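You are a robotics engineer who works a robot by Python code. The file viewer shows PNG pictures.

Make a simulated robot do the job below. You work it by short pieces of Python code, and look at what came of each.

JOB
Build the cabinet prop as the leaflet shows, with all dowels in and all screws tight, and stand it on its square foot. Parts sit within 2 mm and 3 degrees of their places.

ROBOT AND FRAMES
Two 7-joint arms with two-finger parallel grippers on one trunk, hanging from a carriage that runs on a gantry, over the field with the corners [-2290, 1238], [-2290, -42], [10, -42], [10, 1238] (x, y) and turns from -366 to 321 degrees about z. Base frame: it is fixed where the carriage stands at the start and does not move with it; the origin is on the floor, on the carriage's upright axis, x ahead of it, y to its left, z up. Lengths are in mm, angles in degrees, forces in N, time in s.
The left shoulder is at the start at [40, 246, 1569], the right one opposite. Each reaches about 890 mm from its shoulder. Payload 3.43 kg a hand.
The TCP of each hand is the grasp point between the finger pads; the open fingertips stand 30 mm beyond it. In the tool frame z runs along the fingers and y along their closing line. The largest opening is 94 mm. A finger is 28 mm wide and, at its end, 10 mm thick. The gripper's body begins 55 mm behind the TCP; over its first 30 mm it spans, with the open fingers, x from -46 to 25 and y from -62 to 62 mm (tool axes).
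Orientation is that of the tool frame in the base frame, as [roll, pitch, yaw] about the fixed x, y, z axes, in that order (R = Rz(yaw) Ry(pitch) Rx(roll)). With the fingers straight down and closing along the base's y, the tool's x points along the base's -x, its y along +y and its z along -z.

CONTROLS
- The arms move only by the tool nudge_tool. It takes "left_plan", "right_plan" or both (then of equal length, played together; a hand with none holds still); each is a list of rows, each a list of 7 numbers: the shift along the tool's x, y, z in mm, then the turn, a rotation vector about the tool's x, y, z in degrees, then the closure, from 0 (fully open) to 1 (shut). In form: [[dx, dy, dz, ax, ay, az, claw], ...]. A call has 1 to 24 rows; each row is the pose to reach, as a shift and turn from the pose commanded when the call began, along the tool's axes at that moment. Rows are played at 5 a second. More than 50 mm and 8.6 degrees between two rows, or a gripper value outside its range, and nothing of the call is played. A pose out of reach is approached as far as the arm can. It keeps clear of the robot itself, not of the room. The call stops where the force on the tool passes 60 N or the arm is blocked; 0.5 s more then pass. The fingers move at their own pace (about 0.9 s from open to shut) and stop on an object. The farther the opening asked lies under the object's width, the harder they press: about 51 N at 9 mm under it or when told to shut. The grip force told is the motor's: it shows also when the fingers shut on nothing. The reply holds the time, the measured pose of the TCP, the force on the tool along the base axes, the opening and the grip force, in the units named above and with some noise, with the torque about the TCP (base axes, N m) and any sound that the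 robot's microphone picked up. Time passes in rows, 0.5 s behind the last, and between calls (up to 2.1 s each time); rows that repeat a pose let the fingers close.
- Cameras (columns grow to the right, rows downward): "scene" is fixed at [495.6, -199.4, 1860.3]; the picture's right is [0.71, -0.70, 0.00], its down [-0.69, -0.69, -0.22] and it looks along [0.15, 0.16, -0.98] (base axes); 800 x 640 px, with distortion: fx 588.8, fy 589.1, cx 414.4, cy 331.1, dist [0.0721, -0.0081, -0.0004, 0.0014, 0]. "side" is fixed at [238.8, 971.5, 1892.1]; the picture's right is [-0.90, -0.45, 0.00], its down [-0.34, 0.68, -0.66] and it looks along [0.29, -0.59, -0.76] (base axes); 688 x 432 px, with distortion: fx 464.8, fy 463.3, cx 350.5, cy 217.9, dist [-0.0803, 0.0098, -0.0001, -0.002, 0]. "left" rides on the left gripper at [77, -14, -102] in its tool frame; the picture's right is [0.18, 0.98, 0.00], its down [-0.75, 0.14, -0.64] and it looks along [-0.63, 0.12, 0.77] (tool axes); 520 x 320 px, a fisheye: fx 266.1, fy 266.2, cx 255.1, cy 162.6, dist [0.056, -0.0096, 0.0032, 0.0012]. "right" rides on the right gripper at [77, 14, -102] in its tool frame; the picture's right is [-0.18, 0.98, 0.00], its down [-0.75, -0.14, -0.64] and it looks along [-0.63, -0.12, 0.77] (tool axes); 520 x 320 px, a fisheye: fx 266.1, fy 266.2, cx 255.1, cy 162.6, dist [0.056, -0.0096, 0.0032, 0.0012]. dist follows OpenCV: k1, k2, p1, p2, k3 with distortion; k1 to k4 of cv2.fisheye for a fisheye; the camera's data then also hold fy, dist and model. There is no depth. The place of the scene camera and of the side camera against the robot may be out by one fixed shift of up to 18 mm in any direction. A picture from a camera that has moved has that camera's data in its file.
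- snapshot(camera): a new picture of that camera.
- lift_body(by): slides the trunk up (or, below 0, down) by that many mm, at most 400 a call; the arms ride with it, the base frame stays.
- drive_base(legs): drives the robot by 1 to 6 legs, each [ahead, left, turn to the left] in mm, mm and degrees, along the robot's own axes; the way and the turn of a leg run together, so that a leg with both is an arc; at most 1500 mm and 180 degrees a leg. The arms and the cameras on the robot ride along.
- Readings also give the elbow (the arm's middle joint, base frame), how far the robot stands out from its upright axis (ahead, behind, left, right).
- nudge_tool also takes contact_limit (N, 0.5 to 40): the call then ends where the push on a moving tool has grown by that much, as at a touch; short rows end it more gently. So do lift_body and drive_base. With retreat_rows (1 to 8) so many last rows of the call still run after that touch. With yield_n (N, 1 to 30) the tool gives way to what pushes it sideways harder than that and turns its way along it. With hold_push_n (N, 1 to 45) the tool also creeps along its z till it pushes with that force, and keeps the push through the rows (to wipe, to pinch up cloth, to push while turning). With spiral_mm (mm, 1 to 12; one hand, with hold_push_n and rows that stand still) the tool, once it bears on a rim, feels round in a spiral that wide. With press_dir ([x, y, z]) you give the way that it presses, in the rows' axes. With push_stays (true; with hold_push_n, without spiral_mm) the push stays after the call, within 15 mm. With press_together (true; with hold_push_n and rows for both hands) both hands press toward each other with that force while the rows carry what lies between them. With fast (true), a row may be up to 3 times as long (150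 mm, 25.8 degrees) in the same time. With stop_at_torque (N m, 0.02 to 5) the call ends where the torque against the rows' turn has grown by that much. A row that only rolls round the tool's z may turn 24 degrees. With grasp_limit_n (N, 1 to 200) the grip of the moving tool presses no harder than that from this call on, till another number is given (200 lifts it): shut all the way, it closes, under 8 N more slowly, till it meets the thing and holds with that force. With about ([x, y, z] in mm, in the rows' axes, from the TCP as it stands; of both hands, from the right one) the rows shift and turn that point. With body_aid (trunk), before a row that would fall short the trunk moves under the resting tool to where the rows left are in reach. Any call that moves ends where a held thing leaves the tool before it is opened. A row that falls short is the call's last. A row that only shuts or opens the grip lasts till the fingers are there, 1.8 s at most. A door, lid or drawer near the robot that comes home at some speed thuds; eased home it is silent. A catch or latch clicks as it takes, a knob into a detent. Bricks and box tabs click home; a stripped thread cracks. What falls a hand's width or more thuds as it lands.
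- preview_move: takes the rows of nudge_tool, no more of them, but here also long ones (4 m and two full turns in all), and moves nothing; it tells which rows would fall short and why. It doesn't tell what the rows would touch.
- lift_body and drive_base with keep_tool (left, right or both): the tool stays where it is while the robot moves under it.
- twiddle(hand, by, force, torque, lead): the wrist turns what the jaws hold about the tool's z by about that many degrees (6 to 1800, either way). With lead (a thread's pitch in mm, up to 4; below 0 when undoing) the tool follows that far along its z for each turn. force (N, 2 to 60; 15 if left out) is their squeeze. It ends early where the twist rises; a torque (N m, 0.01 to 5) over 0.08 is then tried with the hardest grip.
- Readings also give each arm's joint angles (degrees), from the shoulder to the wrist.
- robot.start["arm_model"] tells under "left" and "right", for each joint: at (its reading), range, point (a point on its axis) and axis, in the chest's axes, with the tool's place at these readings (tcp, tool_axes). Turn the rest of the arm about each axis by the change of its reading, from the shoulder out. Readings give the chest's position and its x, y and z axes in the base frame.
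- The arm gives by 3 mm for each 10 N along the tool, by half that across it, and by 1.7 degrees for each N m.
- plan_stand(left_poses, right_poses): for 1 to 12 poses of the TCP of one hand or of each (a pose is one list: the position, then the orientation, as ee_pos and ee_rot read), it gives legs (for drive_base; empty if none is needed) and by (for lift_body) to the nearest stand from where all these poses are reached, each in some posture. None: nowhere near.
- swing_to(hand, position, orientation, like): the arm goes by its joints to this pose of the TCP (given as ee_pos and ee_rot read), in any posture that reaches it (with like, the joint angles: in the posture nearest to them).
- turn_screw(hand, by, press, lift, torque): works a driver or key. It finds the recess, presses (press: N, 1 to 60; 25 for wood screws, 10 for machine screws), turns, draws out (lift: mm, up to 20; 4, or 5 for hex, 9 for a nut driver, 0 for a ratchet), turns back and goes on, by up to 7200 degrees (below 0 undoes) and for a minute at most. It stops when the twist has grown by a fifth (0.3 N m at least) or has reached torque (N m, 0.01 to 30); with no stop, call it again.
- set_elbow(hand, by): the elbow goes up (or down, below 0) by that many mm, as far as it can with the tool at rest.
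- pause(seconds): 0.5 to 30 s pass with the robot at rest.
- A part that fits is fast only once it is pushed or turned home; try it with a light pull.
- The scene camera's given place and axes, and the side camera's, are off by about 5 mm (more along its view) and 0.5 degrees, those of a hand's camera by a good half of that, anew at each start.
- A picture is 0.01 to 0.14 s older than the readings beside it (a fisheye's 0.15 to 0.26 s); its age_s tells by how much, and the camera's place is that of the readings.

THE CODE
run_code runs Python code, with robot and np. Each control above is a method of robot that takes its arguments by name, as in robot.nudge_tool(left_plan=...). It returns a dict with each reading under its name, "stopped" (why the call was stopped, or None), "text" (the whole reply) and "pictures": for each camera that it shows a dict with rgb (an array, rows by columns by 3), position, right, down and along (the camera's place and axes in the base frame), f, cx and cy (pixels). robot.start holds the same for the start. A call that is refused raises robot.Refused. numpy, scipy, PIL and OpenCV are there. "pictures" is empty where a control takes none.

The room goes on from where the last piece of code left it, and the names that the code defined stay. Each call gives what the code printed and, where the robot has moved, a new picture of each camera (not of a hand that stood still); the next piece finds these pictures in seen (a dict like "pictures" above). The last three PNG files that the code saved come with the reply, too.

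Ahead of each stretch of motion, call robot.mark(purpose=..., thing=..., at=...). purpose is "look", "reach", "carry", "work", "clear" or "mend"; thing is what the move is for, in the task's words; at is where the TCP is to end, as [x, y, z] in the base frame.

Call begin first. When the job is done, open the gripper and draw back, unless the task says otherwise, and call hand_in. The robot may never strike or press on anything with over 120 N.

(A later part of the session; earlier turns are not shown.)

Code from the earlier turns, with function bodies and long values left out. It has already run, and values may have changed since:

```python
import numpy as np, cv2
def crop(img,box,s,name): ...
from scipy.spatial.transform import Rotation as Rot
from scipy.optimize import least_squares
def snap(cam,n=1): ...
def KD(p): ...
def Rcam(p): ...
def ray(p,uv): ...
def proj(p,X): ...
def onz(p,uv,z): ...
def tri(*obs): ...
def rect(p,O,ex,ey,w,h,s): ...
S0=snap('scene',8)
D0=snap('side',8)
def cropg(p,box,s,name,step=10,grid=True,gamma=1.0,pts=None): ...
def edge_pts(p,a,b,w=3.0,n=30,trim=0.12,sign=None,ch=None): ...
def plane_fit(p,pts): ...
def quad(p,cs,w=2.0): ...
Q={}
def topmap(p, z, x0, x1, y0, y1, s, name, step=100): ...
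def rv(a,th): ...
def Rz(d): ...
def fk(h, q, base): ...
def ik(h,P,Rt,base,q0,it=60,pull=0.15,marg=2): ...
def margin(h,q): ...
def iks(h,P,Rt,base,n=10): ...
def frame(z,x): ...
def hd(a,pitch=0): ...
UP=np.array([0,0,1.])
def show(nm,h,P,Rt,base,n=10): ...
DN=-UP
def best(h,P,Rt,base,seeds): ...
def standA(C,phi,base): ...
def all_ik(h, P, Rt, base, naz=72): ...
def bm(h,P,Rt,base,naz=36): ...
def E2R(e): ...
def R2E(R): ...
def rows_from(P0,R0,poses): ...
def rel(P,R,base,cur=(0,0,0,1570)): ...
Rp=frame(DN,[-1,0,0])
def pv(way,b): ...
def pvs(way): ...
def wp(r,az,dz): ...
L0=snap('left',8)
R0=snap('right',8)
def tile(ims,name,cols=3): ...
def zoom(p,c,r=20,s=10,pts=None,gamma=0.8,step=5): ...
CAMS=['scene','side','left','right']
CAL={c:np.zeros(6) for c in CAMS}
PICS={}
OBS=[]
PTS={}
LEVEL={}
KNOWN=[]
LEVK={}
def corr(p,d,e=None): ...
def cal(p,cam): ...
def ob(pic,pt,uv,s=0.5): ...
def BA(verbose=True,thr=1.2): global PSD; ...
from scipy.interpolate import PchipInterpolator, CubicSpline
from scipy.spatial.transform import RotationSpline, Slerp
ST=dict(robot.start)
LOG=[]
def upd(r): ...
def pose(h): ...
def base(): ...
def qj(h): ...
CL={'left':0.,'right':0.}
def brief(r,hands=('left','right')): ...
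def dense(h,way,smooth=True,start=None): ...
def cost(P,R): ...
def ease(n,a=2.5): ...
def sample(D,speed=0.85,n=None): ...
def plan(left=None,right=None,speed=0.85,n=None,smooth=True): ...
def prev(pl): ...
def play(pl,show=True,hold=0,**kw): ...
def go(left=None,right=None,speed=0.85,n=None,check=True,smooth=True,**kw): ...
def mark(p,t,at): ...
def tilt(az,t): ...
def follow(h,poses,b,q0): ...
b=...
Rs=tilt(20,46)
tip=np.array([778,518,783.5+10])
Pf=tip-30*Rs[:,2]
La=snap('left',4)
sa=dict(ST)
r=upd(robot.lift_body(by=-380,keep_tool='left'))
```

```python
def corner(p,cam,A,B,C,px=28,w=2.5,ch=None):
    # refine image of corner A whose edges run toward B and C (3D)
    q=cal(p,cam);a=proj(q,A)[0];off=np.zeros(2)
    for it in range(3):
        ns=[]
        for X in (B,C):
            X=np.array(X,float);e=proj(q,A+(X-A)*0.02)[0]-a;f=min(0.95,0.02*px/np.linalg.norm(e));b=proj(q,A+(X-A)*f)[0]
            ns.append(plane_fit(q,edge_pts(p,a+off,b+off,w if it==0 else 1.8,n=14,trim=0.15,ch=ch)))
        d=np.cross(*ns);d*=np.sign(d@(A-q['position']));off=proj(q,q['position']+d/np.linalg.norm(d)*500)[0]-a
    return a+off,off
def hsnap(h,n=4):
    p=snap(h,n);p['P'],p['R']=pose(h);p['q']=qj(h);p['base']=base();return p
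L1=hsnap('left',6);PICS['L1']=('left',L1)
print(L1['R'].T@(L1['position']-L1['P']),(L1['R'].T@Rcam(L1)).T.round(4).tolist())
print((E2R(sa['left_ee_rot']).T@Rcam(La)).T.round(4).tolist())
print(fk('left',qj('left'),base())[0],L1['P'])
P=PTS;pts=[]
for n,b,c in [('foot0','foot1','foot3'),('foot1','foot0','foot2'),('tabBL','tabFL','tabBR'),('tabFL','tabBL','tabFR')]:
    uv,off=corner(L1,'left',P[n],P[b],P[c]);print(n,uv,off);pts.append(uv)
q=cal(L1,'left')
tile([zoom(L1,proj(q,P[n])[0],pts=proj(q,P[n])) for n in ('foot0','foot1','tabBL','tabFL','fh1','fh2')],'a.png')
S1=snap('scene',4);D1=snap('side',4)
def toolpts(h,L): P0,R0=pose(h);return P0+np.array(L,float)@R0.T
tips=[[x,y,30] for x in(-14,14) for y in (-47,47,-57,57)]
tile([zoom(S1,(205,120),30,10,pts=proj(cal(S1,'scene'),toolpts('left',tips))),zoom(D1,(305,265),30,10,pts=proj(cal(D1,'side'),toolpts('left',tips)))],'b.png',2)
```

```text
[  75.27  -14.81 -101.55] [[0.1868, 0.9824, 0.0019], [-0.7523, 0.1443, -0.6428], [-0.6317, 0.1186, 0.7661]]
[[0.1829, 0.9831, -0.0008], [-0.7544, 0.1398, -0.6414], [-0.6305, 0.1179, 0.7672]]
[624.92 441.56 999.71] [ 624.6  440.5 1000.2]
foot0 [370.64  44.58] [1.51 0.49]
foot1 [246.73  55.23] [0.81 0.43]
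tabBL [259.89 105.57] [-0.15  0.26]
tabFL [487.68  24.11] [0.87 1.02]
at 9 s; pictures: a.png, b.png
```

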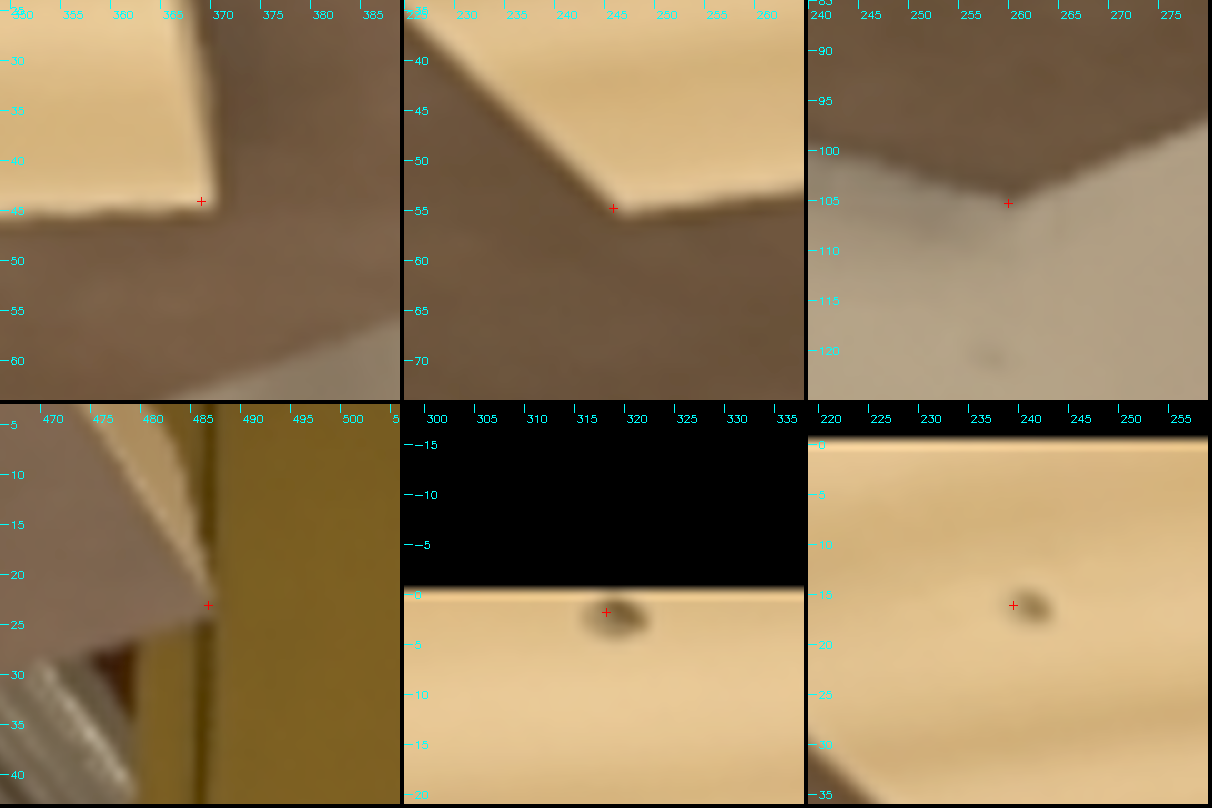

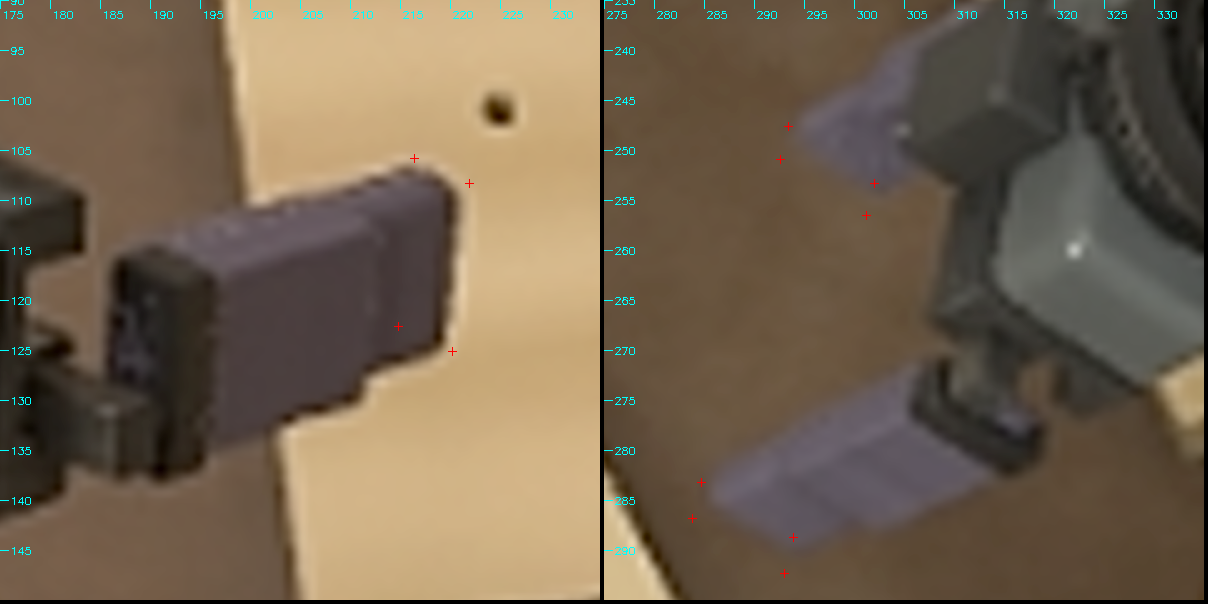

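```python
for n,uv in zip(('foot0','foot1','tabBL','tabFL'),pts): ob('L1',n,uv,0.3)
ob('L1','fh1',(319,2.4),.5);ob('L1','fh2',(240.8,16.5),.5);ob('L1','leafBL',(82.5,28),1.0)
BA()
cF=np.mean([PTS['foot%d'%i] for i in range(4)],0);print(cF)
Pf=cF+[0,0,10]-30*Rs[:,2]
r=go(left=[(Pf+[-35,-15,75],Rs),(Pf+[0,0,10],Rs)])
L2=hsnap('left',4)
r=go(left=[(Pf+[0,0,-8],Rs)],n=6,contact_limit=5,check=False)
```

```text
cost 20.5 n 97 shift [ -1.6  -18.24   1.58] levels {'blk': np.float64(800.9), 'board': np.float64(783.1), 'std': np.float64(835.7), 'table': np.float64(764.2)}
scene [13.09 14.48 -7.45 -0.23  0.26  0.2 ] +- [3.19 2.87 2.69 0.13 0.14 0.11]
side [  9.78 -12.45   9.04   0.09  -0.15   0.15] +- [3.23 3.43 3.78 0.11 0.12 0.11]
left [ 0.29 -2.33 -2.77  0.09  0.1  -0.19] +- [1.69 1.57 1.44 0.12 0.11 0.1 ]
right [ 1.03  1.25  2.37 -0.14 -0.08  0.04] +- [1.8  1.75 1.6  0.19 0.15 0.12]
  S0 rms 0.12 []
  D0 rms 0.26 []
  L0 rms 0.26 []
  R0 rms 0.34 []
  L1 rms 0.28 []
[777.37 519.43 783.09]
t 11.3 stopped: None base [   0.2    0.4    0.1 1189.2]
  left [757.7, 512.4, 823.5] [-179.7, 46.3, -159.4] F [0.2, 0.7, 0.3] T [0.01, -0.02, -0.01] gap 93.9 0.0 
     q [43.7, 20.0, 4.4, 45.0, -7.8, -44.4, 15.8] elb [281.8, 366.5, 980.9]
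  * left joints allow a turn about the tool's z of : [320.0, -320.0]
t 12.8 stopped: None base [   0.2    0.4    0.1 1189.3]
  left [757.6, 511.8, 809.1] [-179.9, 46.2, -160.1] F [-0.1, 0.7, 3.6] T [-0.18, -0.1, -0.04] gap 93.9 0.0 
     q [44.3, 19.8, 3.9, 41.7, -7.5, -41.7, 15.2] elb [285.1, 362.2, 983.9]
  * left joints allow a turn about the tool's z of : [320.0, -320.0]
at 13 s; pictures: scene, left, side
```

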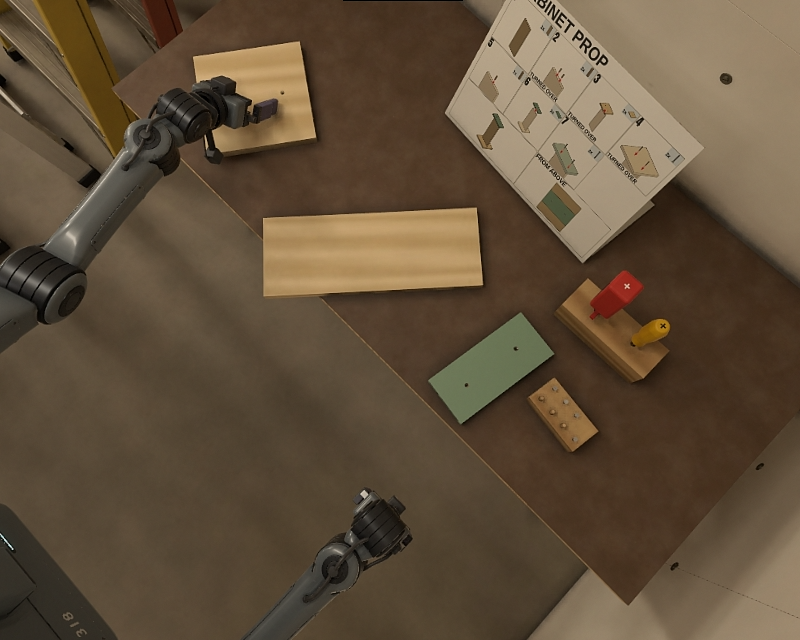

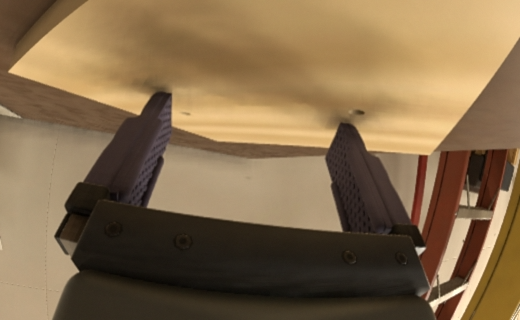

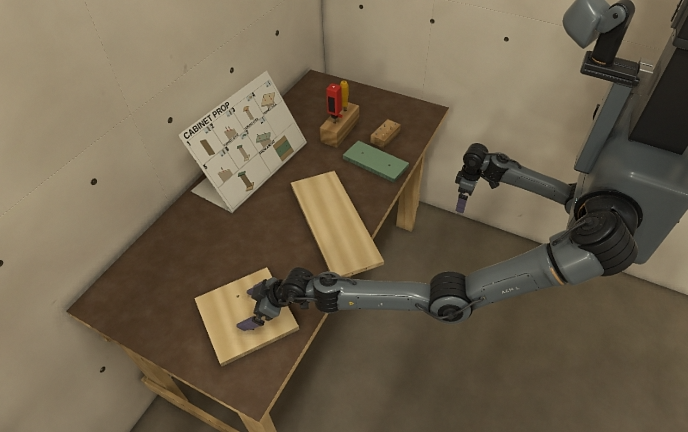

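```python
L3=hsnap('left',4)
P0_,R0_=pose('left');tip0=P0_+30*R0_[:,2]
Rn=Rz(-10.5)@Rs;tip1=np.array([624,505,tip0[2]])+(tip0-cF)*[1,1,0];Pn=tip1-30*Rn[:,2];Pn[2]=P0_[2]
mark('work','square foot',Pn)
pl=plan(left=[(Pn,Rn)],n=16)
pl['left']=[(P0_,R0_,0.)]*3+pl['left']
print(prev(pl))
r=play(pl,hold_push_n=15,press_dir=list(map(float,R0_.T@DN)))
```

```text
every row is in reach
t 17.1 stopped: None base [   0.3    0.4    0.1 1189.1]
  left [608.7, 502.1, 791.0] [-179.9, 46.9, -170.4] F [6.0, 0.3, 10.7] T [-0.06, -0.31, -0.06] gap 93.9 0.0 
     q [12.8, 17.5, 23.9, 83.1, -32.3, -49.9, 21.2] elb [139.1, 360.3, 886.0]
  * left joints allow a turn about the tool's z of : [270.0, -340.0]
at 17 s; pictures: scene, left, side
```

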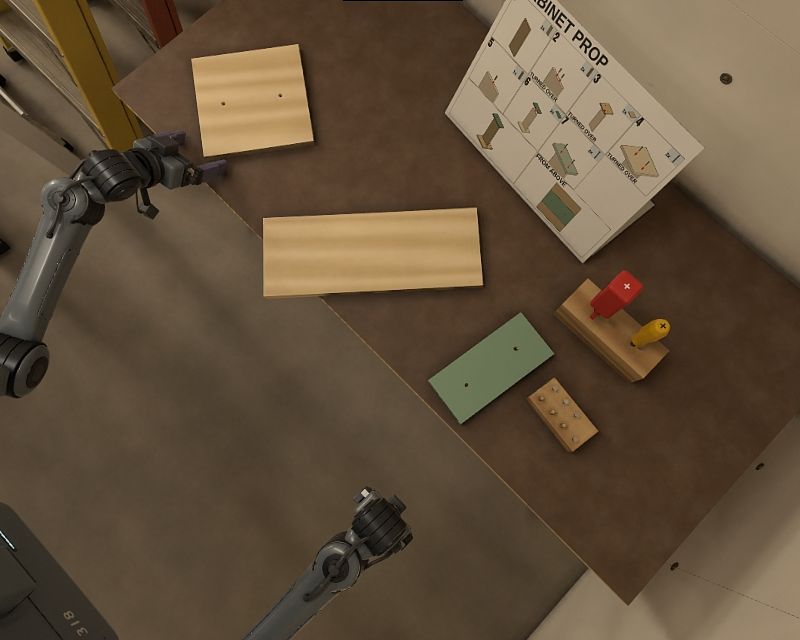

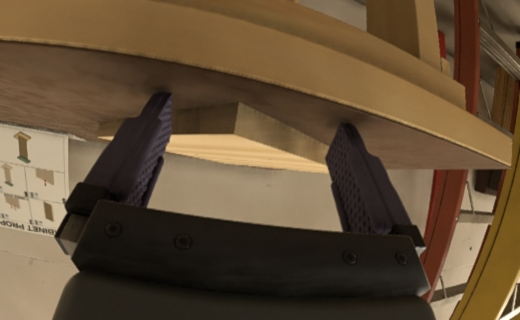

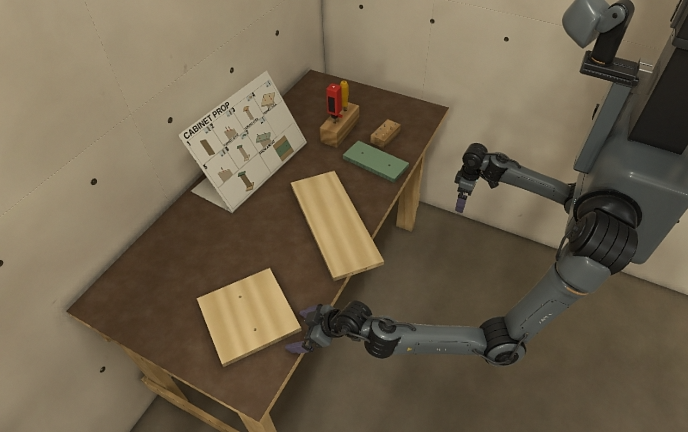

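```python
L4=hsnap('left',4)
S2=snap('scene',4);D2=snap('side',4)
def sc(p): return cal(p,'scene')
cs=quad(S2,Q['foot'][0]+[-2,3],2.5);F=onz(sc(S2),cs,np.mean([PTS['foot%d'%i][2] for i in range(4)]));print(cs,F,F.mean(0))
c3=PTS['post3'];ul=(PTS['post2']-c3);ul/=np.linalg.norm(ul);uw=np.array([-ul[1],ul[0],0]);print(np.degrees(np.arctan2(ul[1],ul[0])))
Pg=c3+35*ul+18*uw;Pg[2]=772;print(Pg)
for zs in (1100,1190,1300):
  for th in (-25,-10,0,10,24):
    o=[]
    for a in (48,43):
        m,q=bm('left',Pg,frame(hd(a),hd(a+90)),(10,-42,th,zs),72);m2,q2=bm('left',Pg-55*hd(a),frame(hd(a),hd(a+90)),(10,-42,th,zs),72)
        o.append('%d: %d %d %s'%(a,m,m2,None if q is None else q.round(0)))
    print(zs,th,*o)
```

```text
[[190.65  58.11]
 [297.88  43.47]
 [313.38 140.28]
 [203.17 156.36]] [[743.63 670.89 783.09]
 [923.09 545.07 783.09]
 [797.67 365.57 783.09]
 [618.47 491.44 783.09]] [770.72 518.24 783.09]
-41.7987598105073
[547.18 186.96 772.  ]
1100 -25 48: 10 7 [  -8.  -12.   -1.  107.   70.    9. -103.] 43: 11 10 [ -12.  -12.   -1.  111.   64.    7. -103.]
1100 -10 48: 9 6 [  -0.  -14.  -13.   96.   69.   10. -103.] 43: 11 11 [  -4.  -11.  -15.  100.   65.    7. -103.]
1100 0 48: 8 2 [  7. -11. -27.  86.  76.   5. -98.] 43: 11 8 [  5.  -7. -29.  90.  73.   2. -98.]
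1100 10 48: 6 3 [ 14. -13. -38.  74.  78.   1. -93.] 43: 9 9 [  8. -14. -32.  82.  67.   5. -98.]
1100 24 48: 9 1 [  72.   -2. -122.   74.   -0. -106.   36.] 43: 11 4 [  75.   -2. -127.   78.    3. -103.   36.]
1190 -25 48: 8 3 [ -6. -15.   5.  90.  67.  16. -89.] 43: 10 6 [-10. -13.   4.  93.  63.  14. -89.]
1190 -10 48: 8 3 [  3. -10. -15.  75.  75.  11. -84.] 43: 11 8 [  0.  -6. -19.  80.  73.   8. -84.]
1190 0 48: 7 4 [  8. -15. -19.  66.  71.  15. -84.] 43: 12 8 [  5. -11. -24.  71.  69.  10. -84.]
1190 10 48: 6 2 [  63.    7. -124.   70.   -0. -109.   45.] 43: 9 6 [ 12. -14. -34.  59.  71.   8. -79.]
1190 24 48: 13 9 [  62.  -10. -129.   55.    2.  -98.   41.] 43: 14 10 [  65.   -8. -132.   60.   -1.  -97.   45.]
1300 -25 48: 11 5 [  5. -12.  10.  55.  73.  23. -65.] 43: 12 9 [  0.  -9.   4.  60.  71.  20. -65.]
1300 -10 48: 8 2 [  42.    6.  -98.   31.  -76. -106.  122.] 43: 10 6 [ 12. -12. -10.  41.  74.  21. -60.]
1300 0 48: 19 14 [  38.   -0. -128.   25.   58.  -93.    2.] 43: 19 9 [  48.   -2. -120.   34.  -59.  -95.  108.]
1300 10 48: 16 14 [  46.   -7. -129.   32.    7.  -92.   45.] 43: 16 15 [  50.   -7. -131.   36.  -23.  -91.   74.]
1300 24 48: -1 -1 None 43: -1 1 None
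at 17 s; pictures: none, as the robot has not moved
```

```python
def relb(P,R,b):
    return rel(P,R,b,cur=base())
def pvh(h,way,b=None):
    way=[(relb(P,R,b) if b else (P,R))+(CL[h],) for P,R in way]
    return robot.preview_move(**{h+'_plan':rows_from(*pose(h),way)})['text'].replace('with body_aid the robot looks for a place from which the rows are in reach','')
def rollpose(psi,th,xy,lift=0,zt=763.,arm=383.):
    x=hd(psi+90)*np.cos(np.radians(th))+UP*np.sin(np.radians(th))
    return np.r_[xy,zt+arm*np.sin(np.radians(th))+9*np.cos(np.radians(th))+lift],frame(hd(psi),x)
Rg=frame(hd(48.2),hd(138.2))
for b in [(10,-42,0,1190),(10,-42,-10,1190),(10,-42,-25,1190),(10,-42,0,1250)]:
    way=[([560,400,860],tilt(10,46)),(Pg+[-90,20,20],frame(hd(35,-10),hd(125))),(Pg+[-60,0,0],Rg),(Pg,Rg)]
    way+=[rollpose(45,15,(560,200)),rollpose(38,30,(580,215)),rollpose(28,45,(600,230)),rollpose(15,60,(625,235)),rollpose(0,75,(635,230)),rollpose(-18,86,(628,225)),rollpose(-35,90,(620,220))]
    print(b,pvh('left',way,b))
```

```text
(10, -42, 0, 1190) left hand would fall short: row 10 (row 10: the arm would meet the robot's body; short by 10.0 mm and 255.0 degrees; another posture of the arm reaches the last pose; )
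(10, -42, -10, 1190) left hand would fall short: row 10 (row 10: joint 5, 7 at its end (1 is at the shoulder); short by 13.0 mm and 286.0 degrees; another posture of the arm reaches the last pose; )
(10, -42, -25, 1190) left hand would fall short: row 11 (row 11: joint 5 at its end (1 is at the shoulder); short by 7.0 mm and 268.0 degrees; another posture of the arm reaches the last pose; )
(10, -42, 0, 1250) left hand would fall short: row 4, 10 (row 4: the arm would meet the robot's body; short by 56.0 mm and 0.0 degrees; another posture of the arm reaches the last pose; )
at 17 s; pictures: scene, side
```

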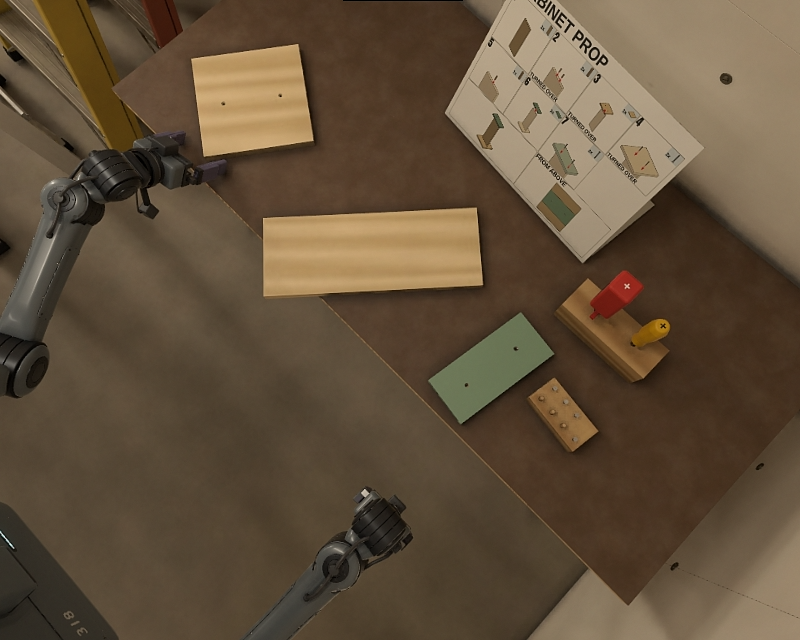

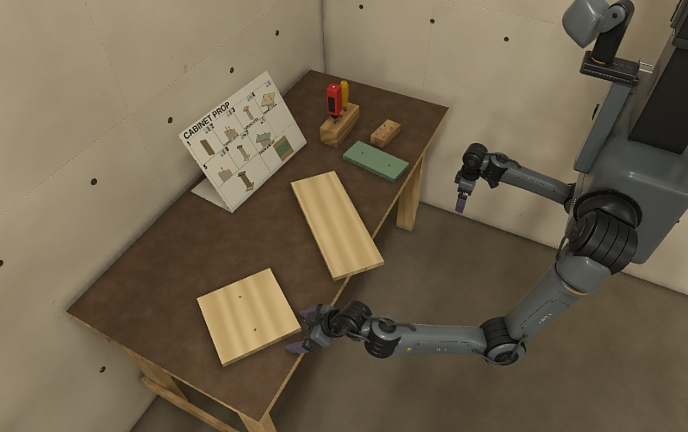

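```python
def rows_from(P0,R0,poses):
    out=[];pv_=np.zeros(3)
    for P,R,c in poses:
        v=np.degrees(Rot.from_matrix(R0.T@R).as_rotvec());n=np.linalg.norm(v)
        if n>1e-6:
            v2=v-360*v/n
            if np.linalg.norm(v2-pv_)<np.linalg.norm(v-pv_): v=v2
        pv_=v;out.append(list(map(float,np.r_[R0.T@(np.array(P)-P0),v,c])))
    return out
for b in [(10,-42,10,1190),(10,-42,0,1190),(10,-42,0,1150),(10,-42,-10,1190),(10,-42,-25,1190)]:
    way=[([560,400,860],tilt(10,46)),(Pg+[-90,20,20],frame(hd(35,-10),hd(125))),(Pg+[-60,0,0],Rg),(Pg,Rg)]
    way+=[rollpose(45,15,(560,200)),rollpose(38,30,(580,215)),rollpose(28,45,(600,230)),rollpose(15,60,(625,235)),rollpose(0,75,(635,230)),rollpose(-9,81,(632,228)),rollpose(-18,86,(628,225)),rollpose(-35,90,(620,220))]
    print(b,pvh('left',way,b))
cF=F.mean(0);dg=F[1]-F[3];print(np.degrees(np.arctan2(dg[1],dg[0])))
for b in [(10,170,-25,1190),(10,220,-20,1190),(10,260,-15,1190)]:
  for t_ in (25,30,35):
    Rh=tilt(10,t_);tip=F[1]-hd(10)*25;tip[2]=770
    print(b,t_,bm('left',tip-30*Rh[:,2]+[10,0,40],Rh,b),bm('left',tip-30*Rh[:,2]+[10,0,0],Rh,b)[0])
```

```text
(10, -42, 10, 1190) left hand would fall short: row 3, 6 (row 3: joint 6 at its end (1 is at the shoulder); short by 13.0 mm and 6.0 degrees; another posture of the arm reaches the last pose; )
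(10, -42, 0, 1190) every row is in reach
(10, -42, 0, 1150) every row is in reach
(10, -42, -10, 1190) every row is in reach
(10, -42, -25, 1190) every row is in reach
9.98539759467621
(10, 170, -25, 1190) 25 (-1, None) -1
(10, 170, -25, 1190) 30 (np.float64(27.9681568874951), array([ 52.8 ,  30.7 ,  24.05,  29.97,   1.02, -58.66,  -4.86])) -1
(10, 170, -25, 1190) 35 (np.float64(37.649945852136995), array([ 46.37,  28.03,  27.62,  39.65,   0.52, -57.15,  -4.86])) 27.77314369348383
(10, 220, -20, 1190) 25 (-1, None) -1
(10, 220, -20, 1190) 30 (np.float64(18.74733946382412), array([ 60.7 ,  24.68,  10.39,  20.75,  -0.76, -54.38,   4.86])) -1
(10, 220, -20, 1190) 35 (np.float64(32.46967239808927), array([ 51.88,  22.87,  13.57,  34.47,  -0.25, -54.84,   4.86])) 18.791138770491813
(10, 260, -15, 1190) 25 (-1, None) -1
(10, 260, -15, 1190) 30 (-1, None) -1
(10, 260, -15, 1190) 35 (np.float64(14.622376672678485), array([ 63.73,  17.55,  -1.1 ,  16.62,  -2.38, -46.87,  14.57])) -1
at 17 s; pictures: scene, side
```

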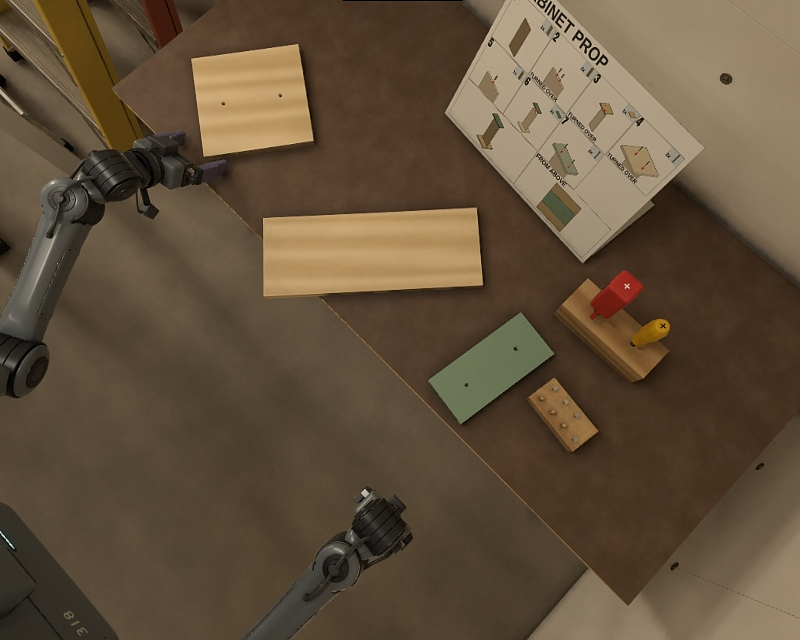

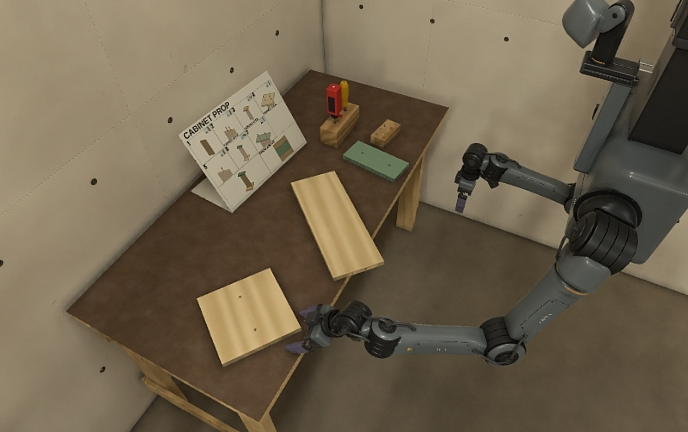

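```python
def leg(x,y,th):
    b=base();d=Rz(-b[2])@np.array([x-b[0],y-b[1],0]);dt=th-b[2]
    s=np.sinc(np.radians(dt)/2/np.pi);d=Rz(-dt/2)@d/s
    return [float(d[0]),float(d[1]),float(dt)]
def drive(x,y,th,**kw):
    r=upd(robot.drive_base(legs=[leg(x,y,th)],**kw));brief(r);return r
Rh=tilt(10,35);tipH=F[1]-hd(10)*12;PH=tipH-30*Rh[:,2];PH[2]=797
mark('mend','square foot',PH)
P0_,R0_=pose('left')
r=go(left=[(P0_+[0,0,25],R0_),(P0_+[20,15,70],tilt(25,38))],show=False)
r=drive(8,230,-30)
L5=hsnap('left',4)
r=go(left=[(PH+[-15,-25,55],Rh),(PH+[0,0,32],Rh)])
L6=hsnap('left',4)
```

```text
t 21.1 stopped: None base [   7.4  229.7  -30.2 1189.6]
  left [808.9, 359.5, 852.9] [179.5, 36.7, 174.1] F [0.0, 0.4, -0.4] T [-0.01, -0.05, 0.0] gap 93.9 0.0 
     q [23.3, 19.7, 18.6, 82.7, -26.1, -72.7, 30.3] elb [358.8, 453.1, 911.0]
  right [211.4, -189.8, 693.3] [-180.0, 0.0, 149.7] F [0.0, -0.1, 0.7] T [-0.01, -0.01, -0.01] gap 93.9 0.1 
     q [-7.8, 0.3, 0.9, 108.0, 2.3, -100.2, -3.1] elb [-94.8, 1.6, 848.2]
t 22.9 stopped: None base [   7.4  229.8  -30.2 1189.6]
  left [895.5, 541.9, 828.2] [180.0, 34.9, -170.1] F [-0.9, -0.4, 0.2] T [-0.01, -0.02, 0.0] gap 93.9 0.0 
     q [36.0, 34.6, 20.3, 48.7, -17.7, -58.9, 25.1] elb [427.6, 500.7, 983.8]
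  * left joints allow a turn about the tool's z of : [310.0, -320.0]
at 23 s; pictures: scene, right, left, side
```

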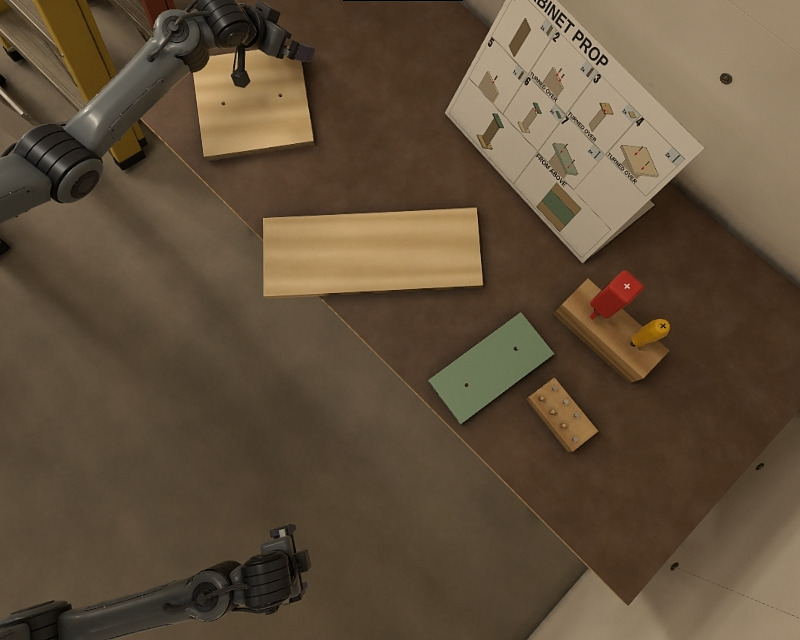

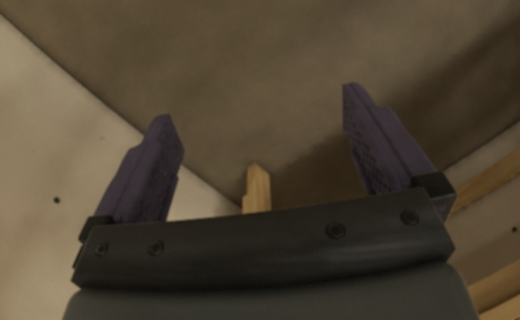

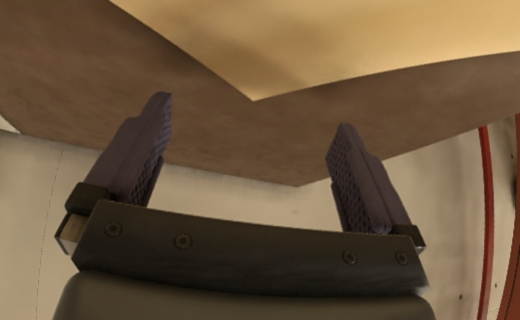

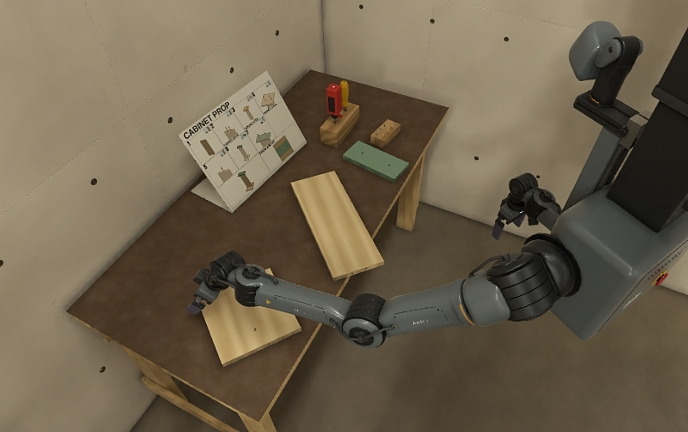

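```python
def inimg(p,uv,m=8): return m<uv[0]<p['rgb'].shape[1]-m and m<uv[1]<p['rgb'].shape[0]-m
def trycorners(nm,cam,polys,px=24,w=3.5,r=15):
    p=PICS[nm][1];out=[];ims=[]
    for poly in polys:
        for i,n in enumerate(poly):
            a=proj(cal(p,cam),PTS[n])[0]
            if not inimg(p,a): continue
            try: uv,off=corner(p,cam,PTS[n],PTS[poly[i-1]],PTS[poly[(i+1)%len(poly)]],px=px,w=w)
            except Exception as e: continue
            im=zoom(p,a,r,7,pts=[uv],step=10);cv2.putText(im,'%s %s %.1f %.1f'%(nm,n,*off),(2,im.shape[0]-5),0,0.42,(255,255,255),1)
            out.append((nm,n,uv));ims.append(im)
    return out,ims
PICS.update(L2=('left',L2),L3=('left',L3),L4=('left',L4),L5=('left',L5),L6=('left',L6),S2=('scene',S2),D2=('side',D2))
for i in range(4): PTS['footb%d'%i]=F[i].copy();LEVEL['footb%d'%i]='board';ob('S2','footb%d'%i,cs[i],.2)
PF=['foot%d'%i for i in range(4)];PFB=['footb%d'%i for i in range(4)];PT=['tabFL','tabFR','tabBR','tabBL'];PP=['post%d'%i for i in range(4)];PHd=['head%d'%i for i in range(4)]
cand=[];ims=[]
for nm,polys in [('L2',[PF,PT]),('L3',[PF,PT]),('L4',[PFB,PT]),('L5',[PFB,PT]),('L6',[PFB,PT])]:
    o,i=trycorners(nm,'left',polys);cand+=o;ims+=i
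tile(ims,'a.png',7)
```

```text
at 23 s; pictures: a.png
```

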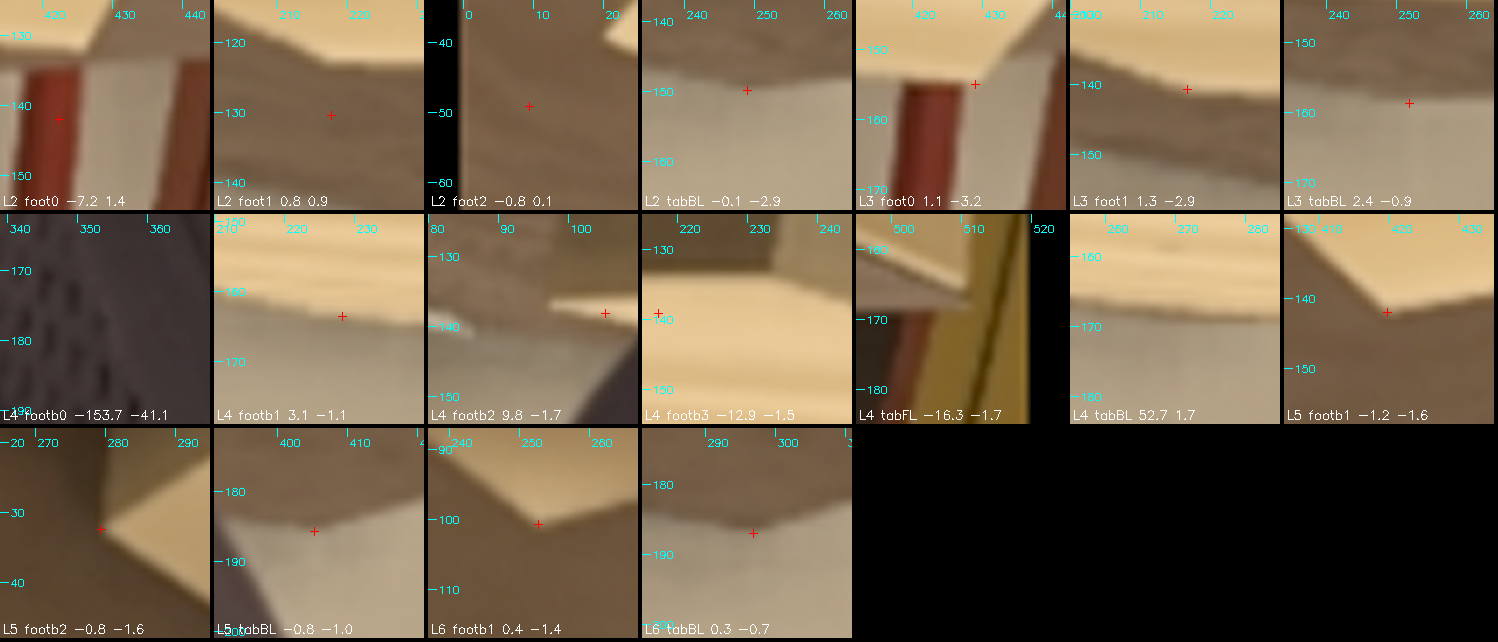

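```python
del PICS['L2']
good={('L3','foot0'),('L3','foot1'),('L5','footb1'),('L5','footb2'),('L5','tabBL'),('L6','footb1'),('L6','tabBL')}
for nm,n,uv in cand:
    if (nm,n) in good: ob(nm,n,uv,0.4)
ob('L4','footb3',(233.3,133.3),.6);ob('L4','footb2',(96.5,136.8),1.0);ob('L4','tabFL',(512,168),1.0)
BA()
print([PTS[n].round(1) for n in PFB+PP+PT])
L6b=snap('left',2);print(corner(L6b,'left',PTS['footb1'],PTS['footb0'],PTS['footb2']),L6b['position'],L6['position'])
```

```text
cost 29.0 n 117 shift [ -0.52 -18.4    1.45] levels {'blk': np.float64(797.3), 'board': np.float64(779.1), 'std': np.float64(832.2), 'table': np.float64(760.3)}
scene [16.26 14.54 -9.69 -0.28  0.23  0.2 ] +- [2.99 2.68 2.11 0.12 0.13 0.09]
side [  8.68 -10.97   5.5    0.1   -0.15   0.14] +- [2.9  3.35 2.59 0.11 0.11 0.1 ]
left [ 0.36 -3.02 -1.89  0.15  0.07 -0.21] +- [1.5  1.45 1.1  0.09 0.09 0.08]
right [-0.53  0.76  3.35 -0.11 -0.17  0.02] +- [1.62 1.65 1.61 0.18 0.14 0.11]
  S0 rms 0.12 []
  D0 rms 0.25 []
  L0 rms 0.26 []
  R0 rms 0.34 []
  L1 rms 0.25 []
  L3 rms 0.2 []
  L4 rms 0.39 []
  L5 rms 0.14 []
  L6 rms 0.11 []
  S2 rms 0.05 []
[array([745.6, 672.8, 779.1]), array([926.1, 546. , 779.2]), array([800. , 365.7, 779.2]), array([619.8, 492.7, 778.9]), array([616.7, 315.6, 779.1]), array([930.2,  34.9, 779.1]), array([823.6, -84.1, 779.1]), array([509.9, 196.4, 779.2]), array([587.8, 747.7, 760.4]), array([ 588.3, -650.4,  760.3]), array([1246. , -651.1,  760.3]), array([1248.9,  745.5,  760.2])]
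(array([252.74, 100.74]), array([-0.24,  0.47])) [777.3 506.2 867.8] [777.3 506.2 867.8]
at 23 s; pictures: none, as the robot has not moved
```

```python
P0_,R0_=pose('left')
Pd=np.r_[P0_[:2],797]
r=go(left=[(Pd,Rh)],contact_limit=5,check=False,speed=0.2)
if not r['stopped']:
    Re=tilt(0,35);Pe=np.array([754.,505,0])-30*Re[:,2];Pe[2]=797
    mark('work','square foot',Pe)
    Pm=(Pd+Pe)/2+[0,-3,0]
    r=go(left=[(Pd-14*hd(10),Rh),(Pm,tilt(5,35)),(Pe,Re)],speed=0.22)
```

```text
t 24.7 stopped: None base [   7.5  229.8  -30.2 1189.6]
  left [893.6, 541.1, 796.9] [180.0, 34.9, -170.1] F [-1.2, -0.5, -0.7] T [0.0, -0.01, 0.01] gap 93.9 0.0 
     q [36.3, 34.3, 18.5, 43.6, -15.5, -53.9, 24.2] elb [432.1, 498.6, 986.9]
  * left joints allow a turn about the tool's z of : [320.0, -320.0]
t 28.6 stopped: None base [   7.4  229.8  -30.2 1190.2]
  left [739.1, 504.1, 800.3] [179.7, 35.7, -179.8] F [2.8, 0.2, 4.6] T [0.06, -0.05, -0.01] gap 93.9 0.4 
     q [8.1, 16.9, 40.3, 91.9, -37.8, -69.2, 30.4] elb [286.5, 489.0, 879.2]
  * left joints allow a turn about the tool's z of : [280.0, -340.0]
at 29 s; pictures: scene, left, side
```

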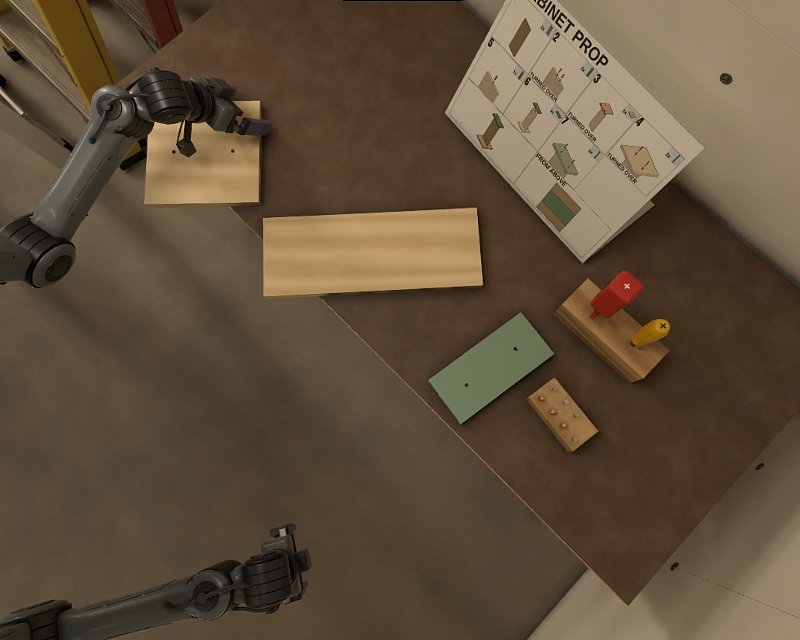

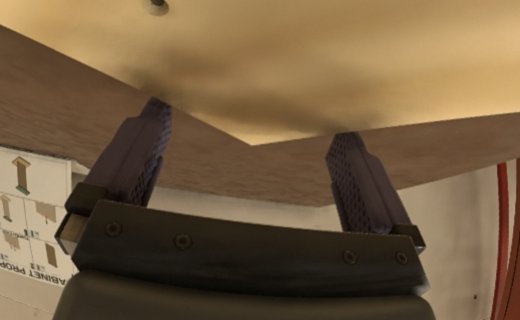

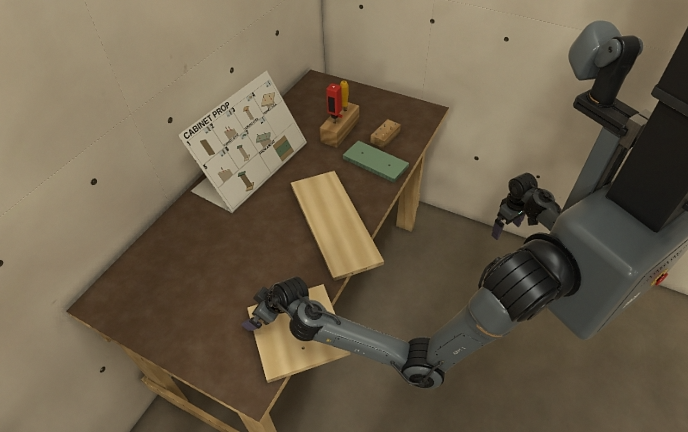

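```python
S3=snap('scene',4);D3=snap('side',4);L7=hsnap('left')
ZB=779.1;ZT=761.0
def fit_rect(pics,c0,ang0,w,h,z,edges=None,ww=3.0,verbose=True):
    # fit horizontal rectangle (w along ang, h across) at height z to image edges; pics=[(cam,pic)]
    x=np.array([c0[0],c0[1],ang0],float)
    def cor(x): u=hd(x[2]);v=hd(x[2]+90);c=np.array([x[0],x[1],z]);return np.array([c-u*w/2-v*h/2,c+u*w/2-v*h/2,c+u*w/2+v*h/2,c-u*w/2+v*h/2])
    for it in range(3):
        C=cor(x);dat=[]
        for k,(cam,p) in enumerate(pics):
            q=cal(p,cam)
            for e in range(4):
                if edges and e not in edges[k]: continue
                t0,t1=edges[k][e] if edges else (0.05,0.95)
                a,b=proj(q,[C[e]+(C[(e+1)%4]-C[e])*t0,C[e]+(C[(e+1)%4]-C[e])*t1])
                X=onz(q,edge_pts(p,a,b,ww if it==0 else 1.6,n=25,trim=0),z);dat.append((k,e,X))
        def res(x):
            C=cor(x);r=[]
            for k,e,X in dat:
                d=C[(e+1)%4]-C[e];n=np.array([d[1],-d[0],0])/np.linalg.norm(d);r.append((X-C[e])@n)
            return r
        x=least_squares(lambda x:np.concatenate(res(x)),x,loss='cauchy',f_scale=0.6).x
    if verbose: print('fit',x,[(k,e,round(float(np.median(r)),2),round(float(np.median(np.abs(r-np.median(r)))),2)) for (k,e,X),r in zip(dat,res(x))])
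    return x,cor(x)
X=onz(sc(S3),[(145,203),(259.3,201.7),(260,101)],ZB);print(X)
c0=(X[0]+X[2])/2;a0=np.degrees(np.arctan2(*(X[1]-X[0])[1::-1]))
xf,CF=fit_rect([('scene',S3)],c0,a0,220,220,ZB,edges=[{0:(.05,.95),1:(.05,.6),3:(.45,.95)}])
print(CF)
topmap(sc(S3),ZB,400,1000,-300,800,1.1,'a.png')
```

```text
[[474.76 495.55 779.1 ]
 [634.21 344.01 779.1 ]
 [782.03 504.43 779.1 ]]
fit [627.16 501.55 -42.85] [(0, 0, 0.0, 0.37), (0, 1, -0.01, 0.23), (0, 3, -0.07, 0.3)]
[[471.71 495.72 779.1 ]
 [632.98 346.09 779.1 ]
 [782.62 507.37 779.1 ]
 [621.34 657.   779.1 ]]
at 29 s; pictures: a.png
```

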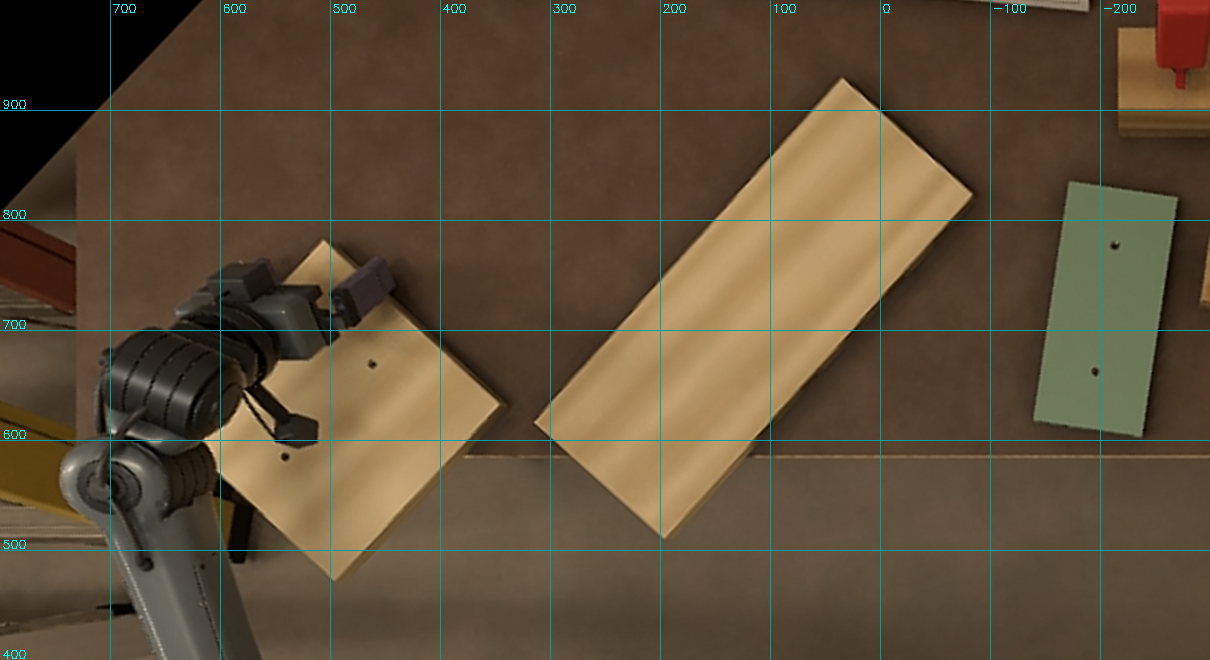

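```python
c3=PTS['post3'].copy();ul=(PTS['post2']-c3+PTS['post1']-PTS['post0']);ul[2]=0;ul/=np.linalg.norm(ul);uw=np.array([-ul[1],ul[0],0])
psi0=np.degrees(np.arctan2(uw[1],uw[0]));Pg=c3+35*ul+18*uw;Pg[2]=770;Rg=frame(uw,-ul);print(psi0,Pg)
P0_,R0_=pose('left')
mark('clear','square foot',P0_+[5,0,70])
r=go(left=[(P0_+[7,0,12],R0_),(P0_+[0,-10,70],tilt(-8,42))],show=False)
mark('reach','post',Pg)
r=drive(9,-40,-6)
way=[([500,340,850],frame(hd(25,-25),hd(135,-35)),0.1),(Pg+[-95,35,12],frame(hd(40,-4),hd(130)),0.3),(Pg+[-70,0,0],Rg,0.33),(Pg+[-35,0,0],Rg,0.33)]
pl=plan(left=way);print(len(pl['left']),prev(pl))
for P,R,c in pl['left']: print(P.round(0),(P+R@[77,-14,-102]).round(0),(P+R@[0,-57,30]).round(0))
```

```text
48.18314883031012 [548.01 186.45 770.  ]
t 32.0 stopped: None base [  11.3  -38.6   -5.9 1190.8]
  left [562.9, 507.4, 866.6] [-179.7, 41.4, -163.4] F [0.2, 1.4, -0.1] T [-0.01, 0.0, -0.02] gap 93.9 0.0 
     q [18.1, 10.7, 53.6, 97.3, -58.2, -73.7, 27.3] elb [203.6, 276.2, 882.7]
  right [368.5, -331.1, 692.2] [-180.0, 0.0, 174.1] F [-0.6, 0.3, -0.1] T [0.0, 0.02, 0.03] gap 93.9 0.2 
     q [-7.8, 0.3, 0.9, 107.9, 2.3, -100.1, -3.1] elb [9.8, -287.3, 850.2]
17 every row is in reach
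[559. 497. 867.] [442. 450. 889.] [593. 448. 842.]
[552. 477. 866.] [432. 433. 883.] [584. 429. 838.]
[543. 453. 865.] [421. 414. 876.] [573. 406. 832.]
[534. 429. 863.] [410. 396. 868.] [562. 385. 825.]
[525. 405. 860.] [399. 379. 860.] [552. 364. 818.]
[516. 383. 857.] [389. 363. 852.] [542. 345. 811.]
[508. 361. 854.] [380. 349. 845.] [532. 327. 804.]
[500. 339. 850.] [372. 335. 839.] [523. 310. 797.]
[491. 319. 843.] [362. 315. 833.] [513. 297. 787.]
[480. 301. 833.] [352. 296. 824.] [503. 286. 775.]
[470. 283. 821.] [342. 278. 812.] [492. 276. 761.]
[462. 265. 807.] [334. 259. 799.] [483. 265. 747.]
[456. 245. 794.] [327. 239. 787.] [476. 254. 734.]
[453. 223. 783.] [325. 216. 776.] [473. 239. 724.]
[468. 192. 772.] [342. 172. 760.] [488. 212. 714.]
[496. 186. 770.] [371. 162. 756.] [516. 209. 713.]
[513. 186. 770.] [388. 162. 756.] [533. 209. 713.]
at 32 s; pictures: scene, right, left, side
```

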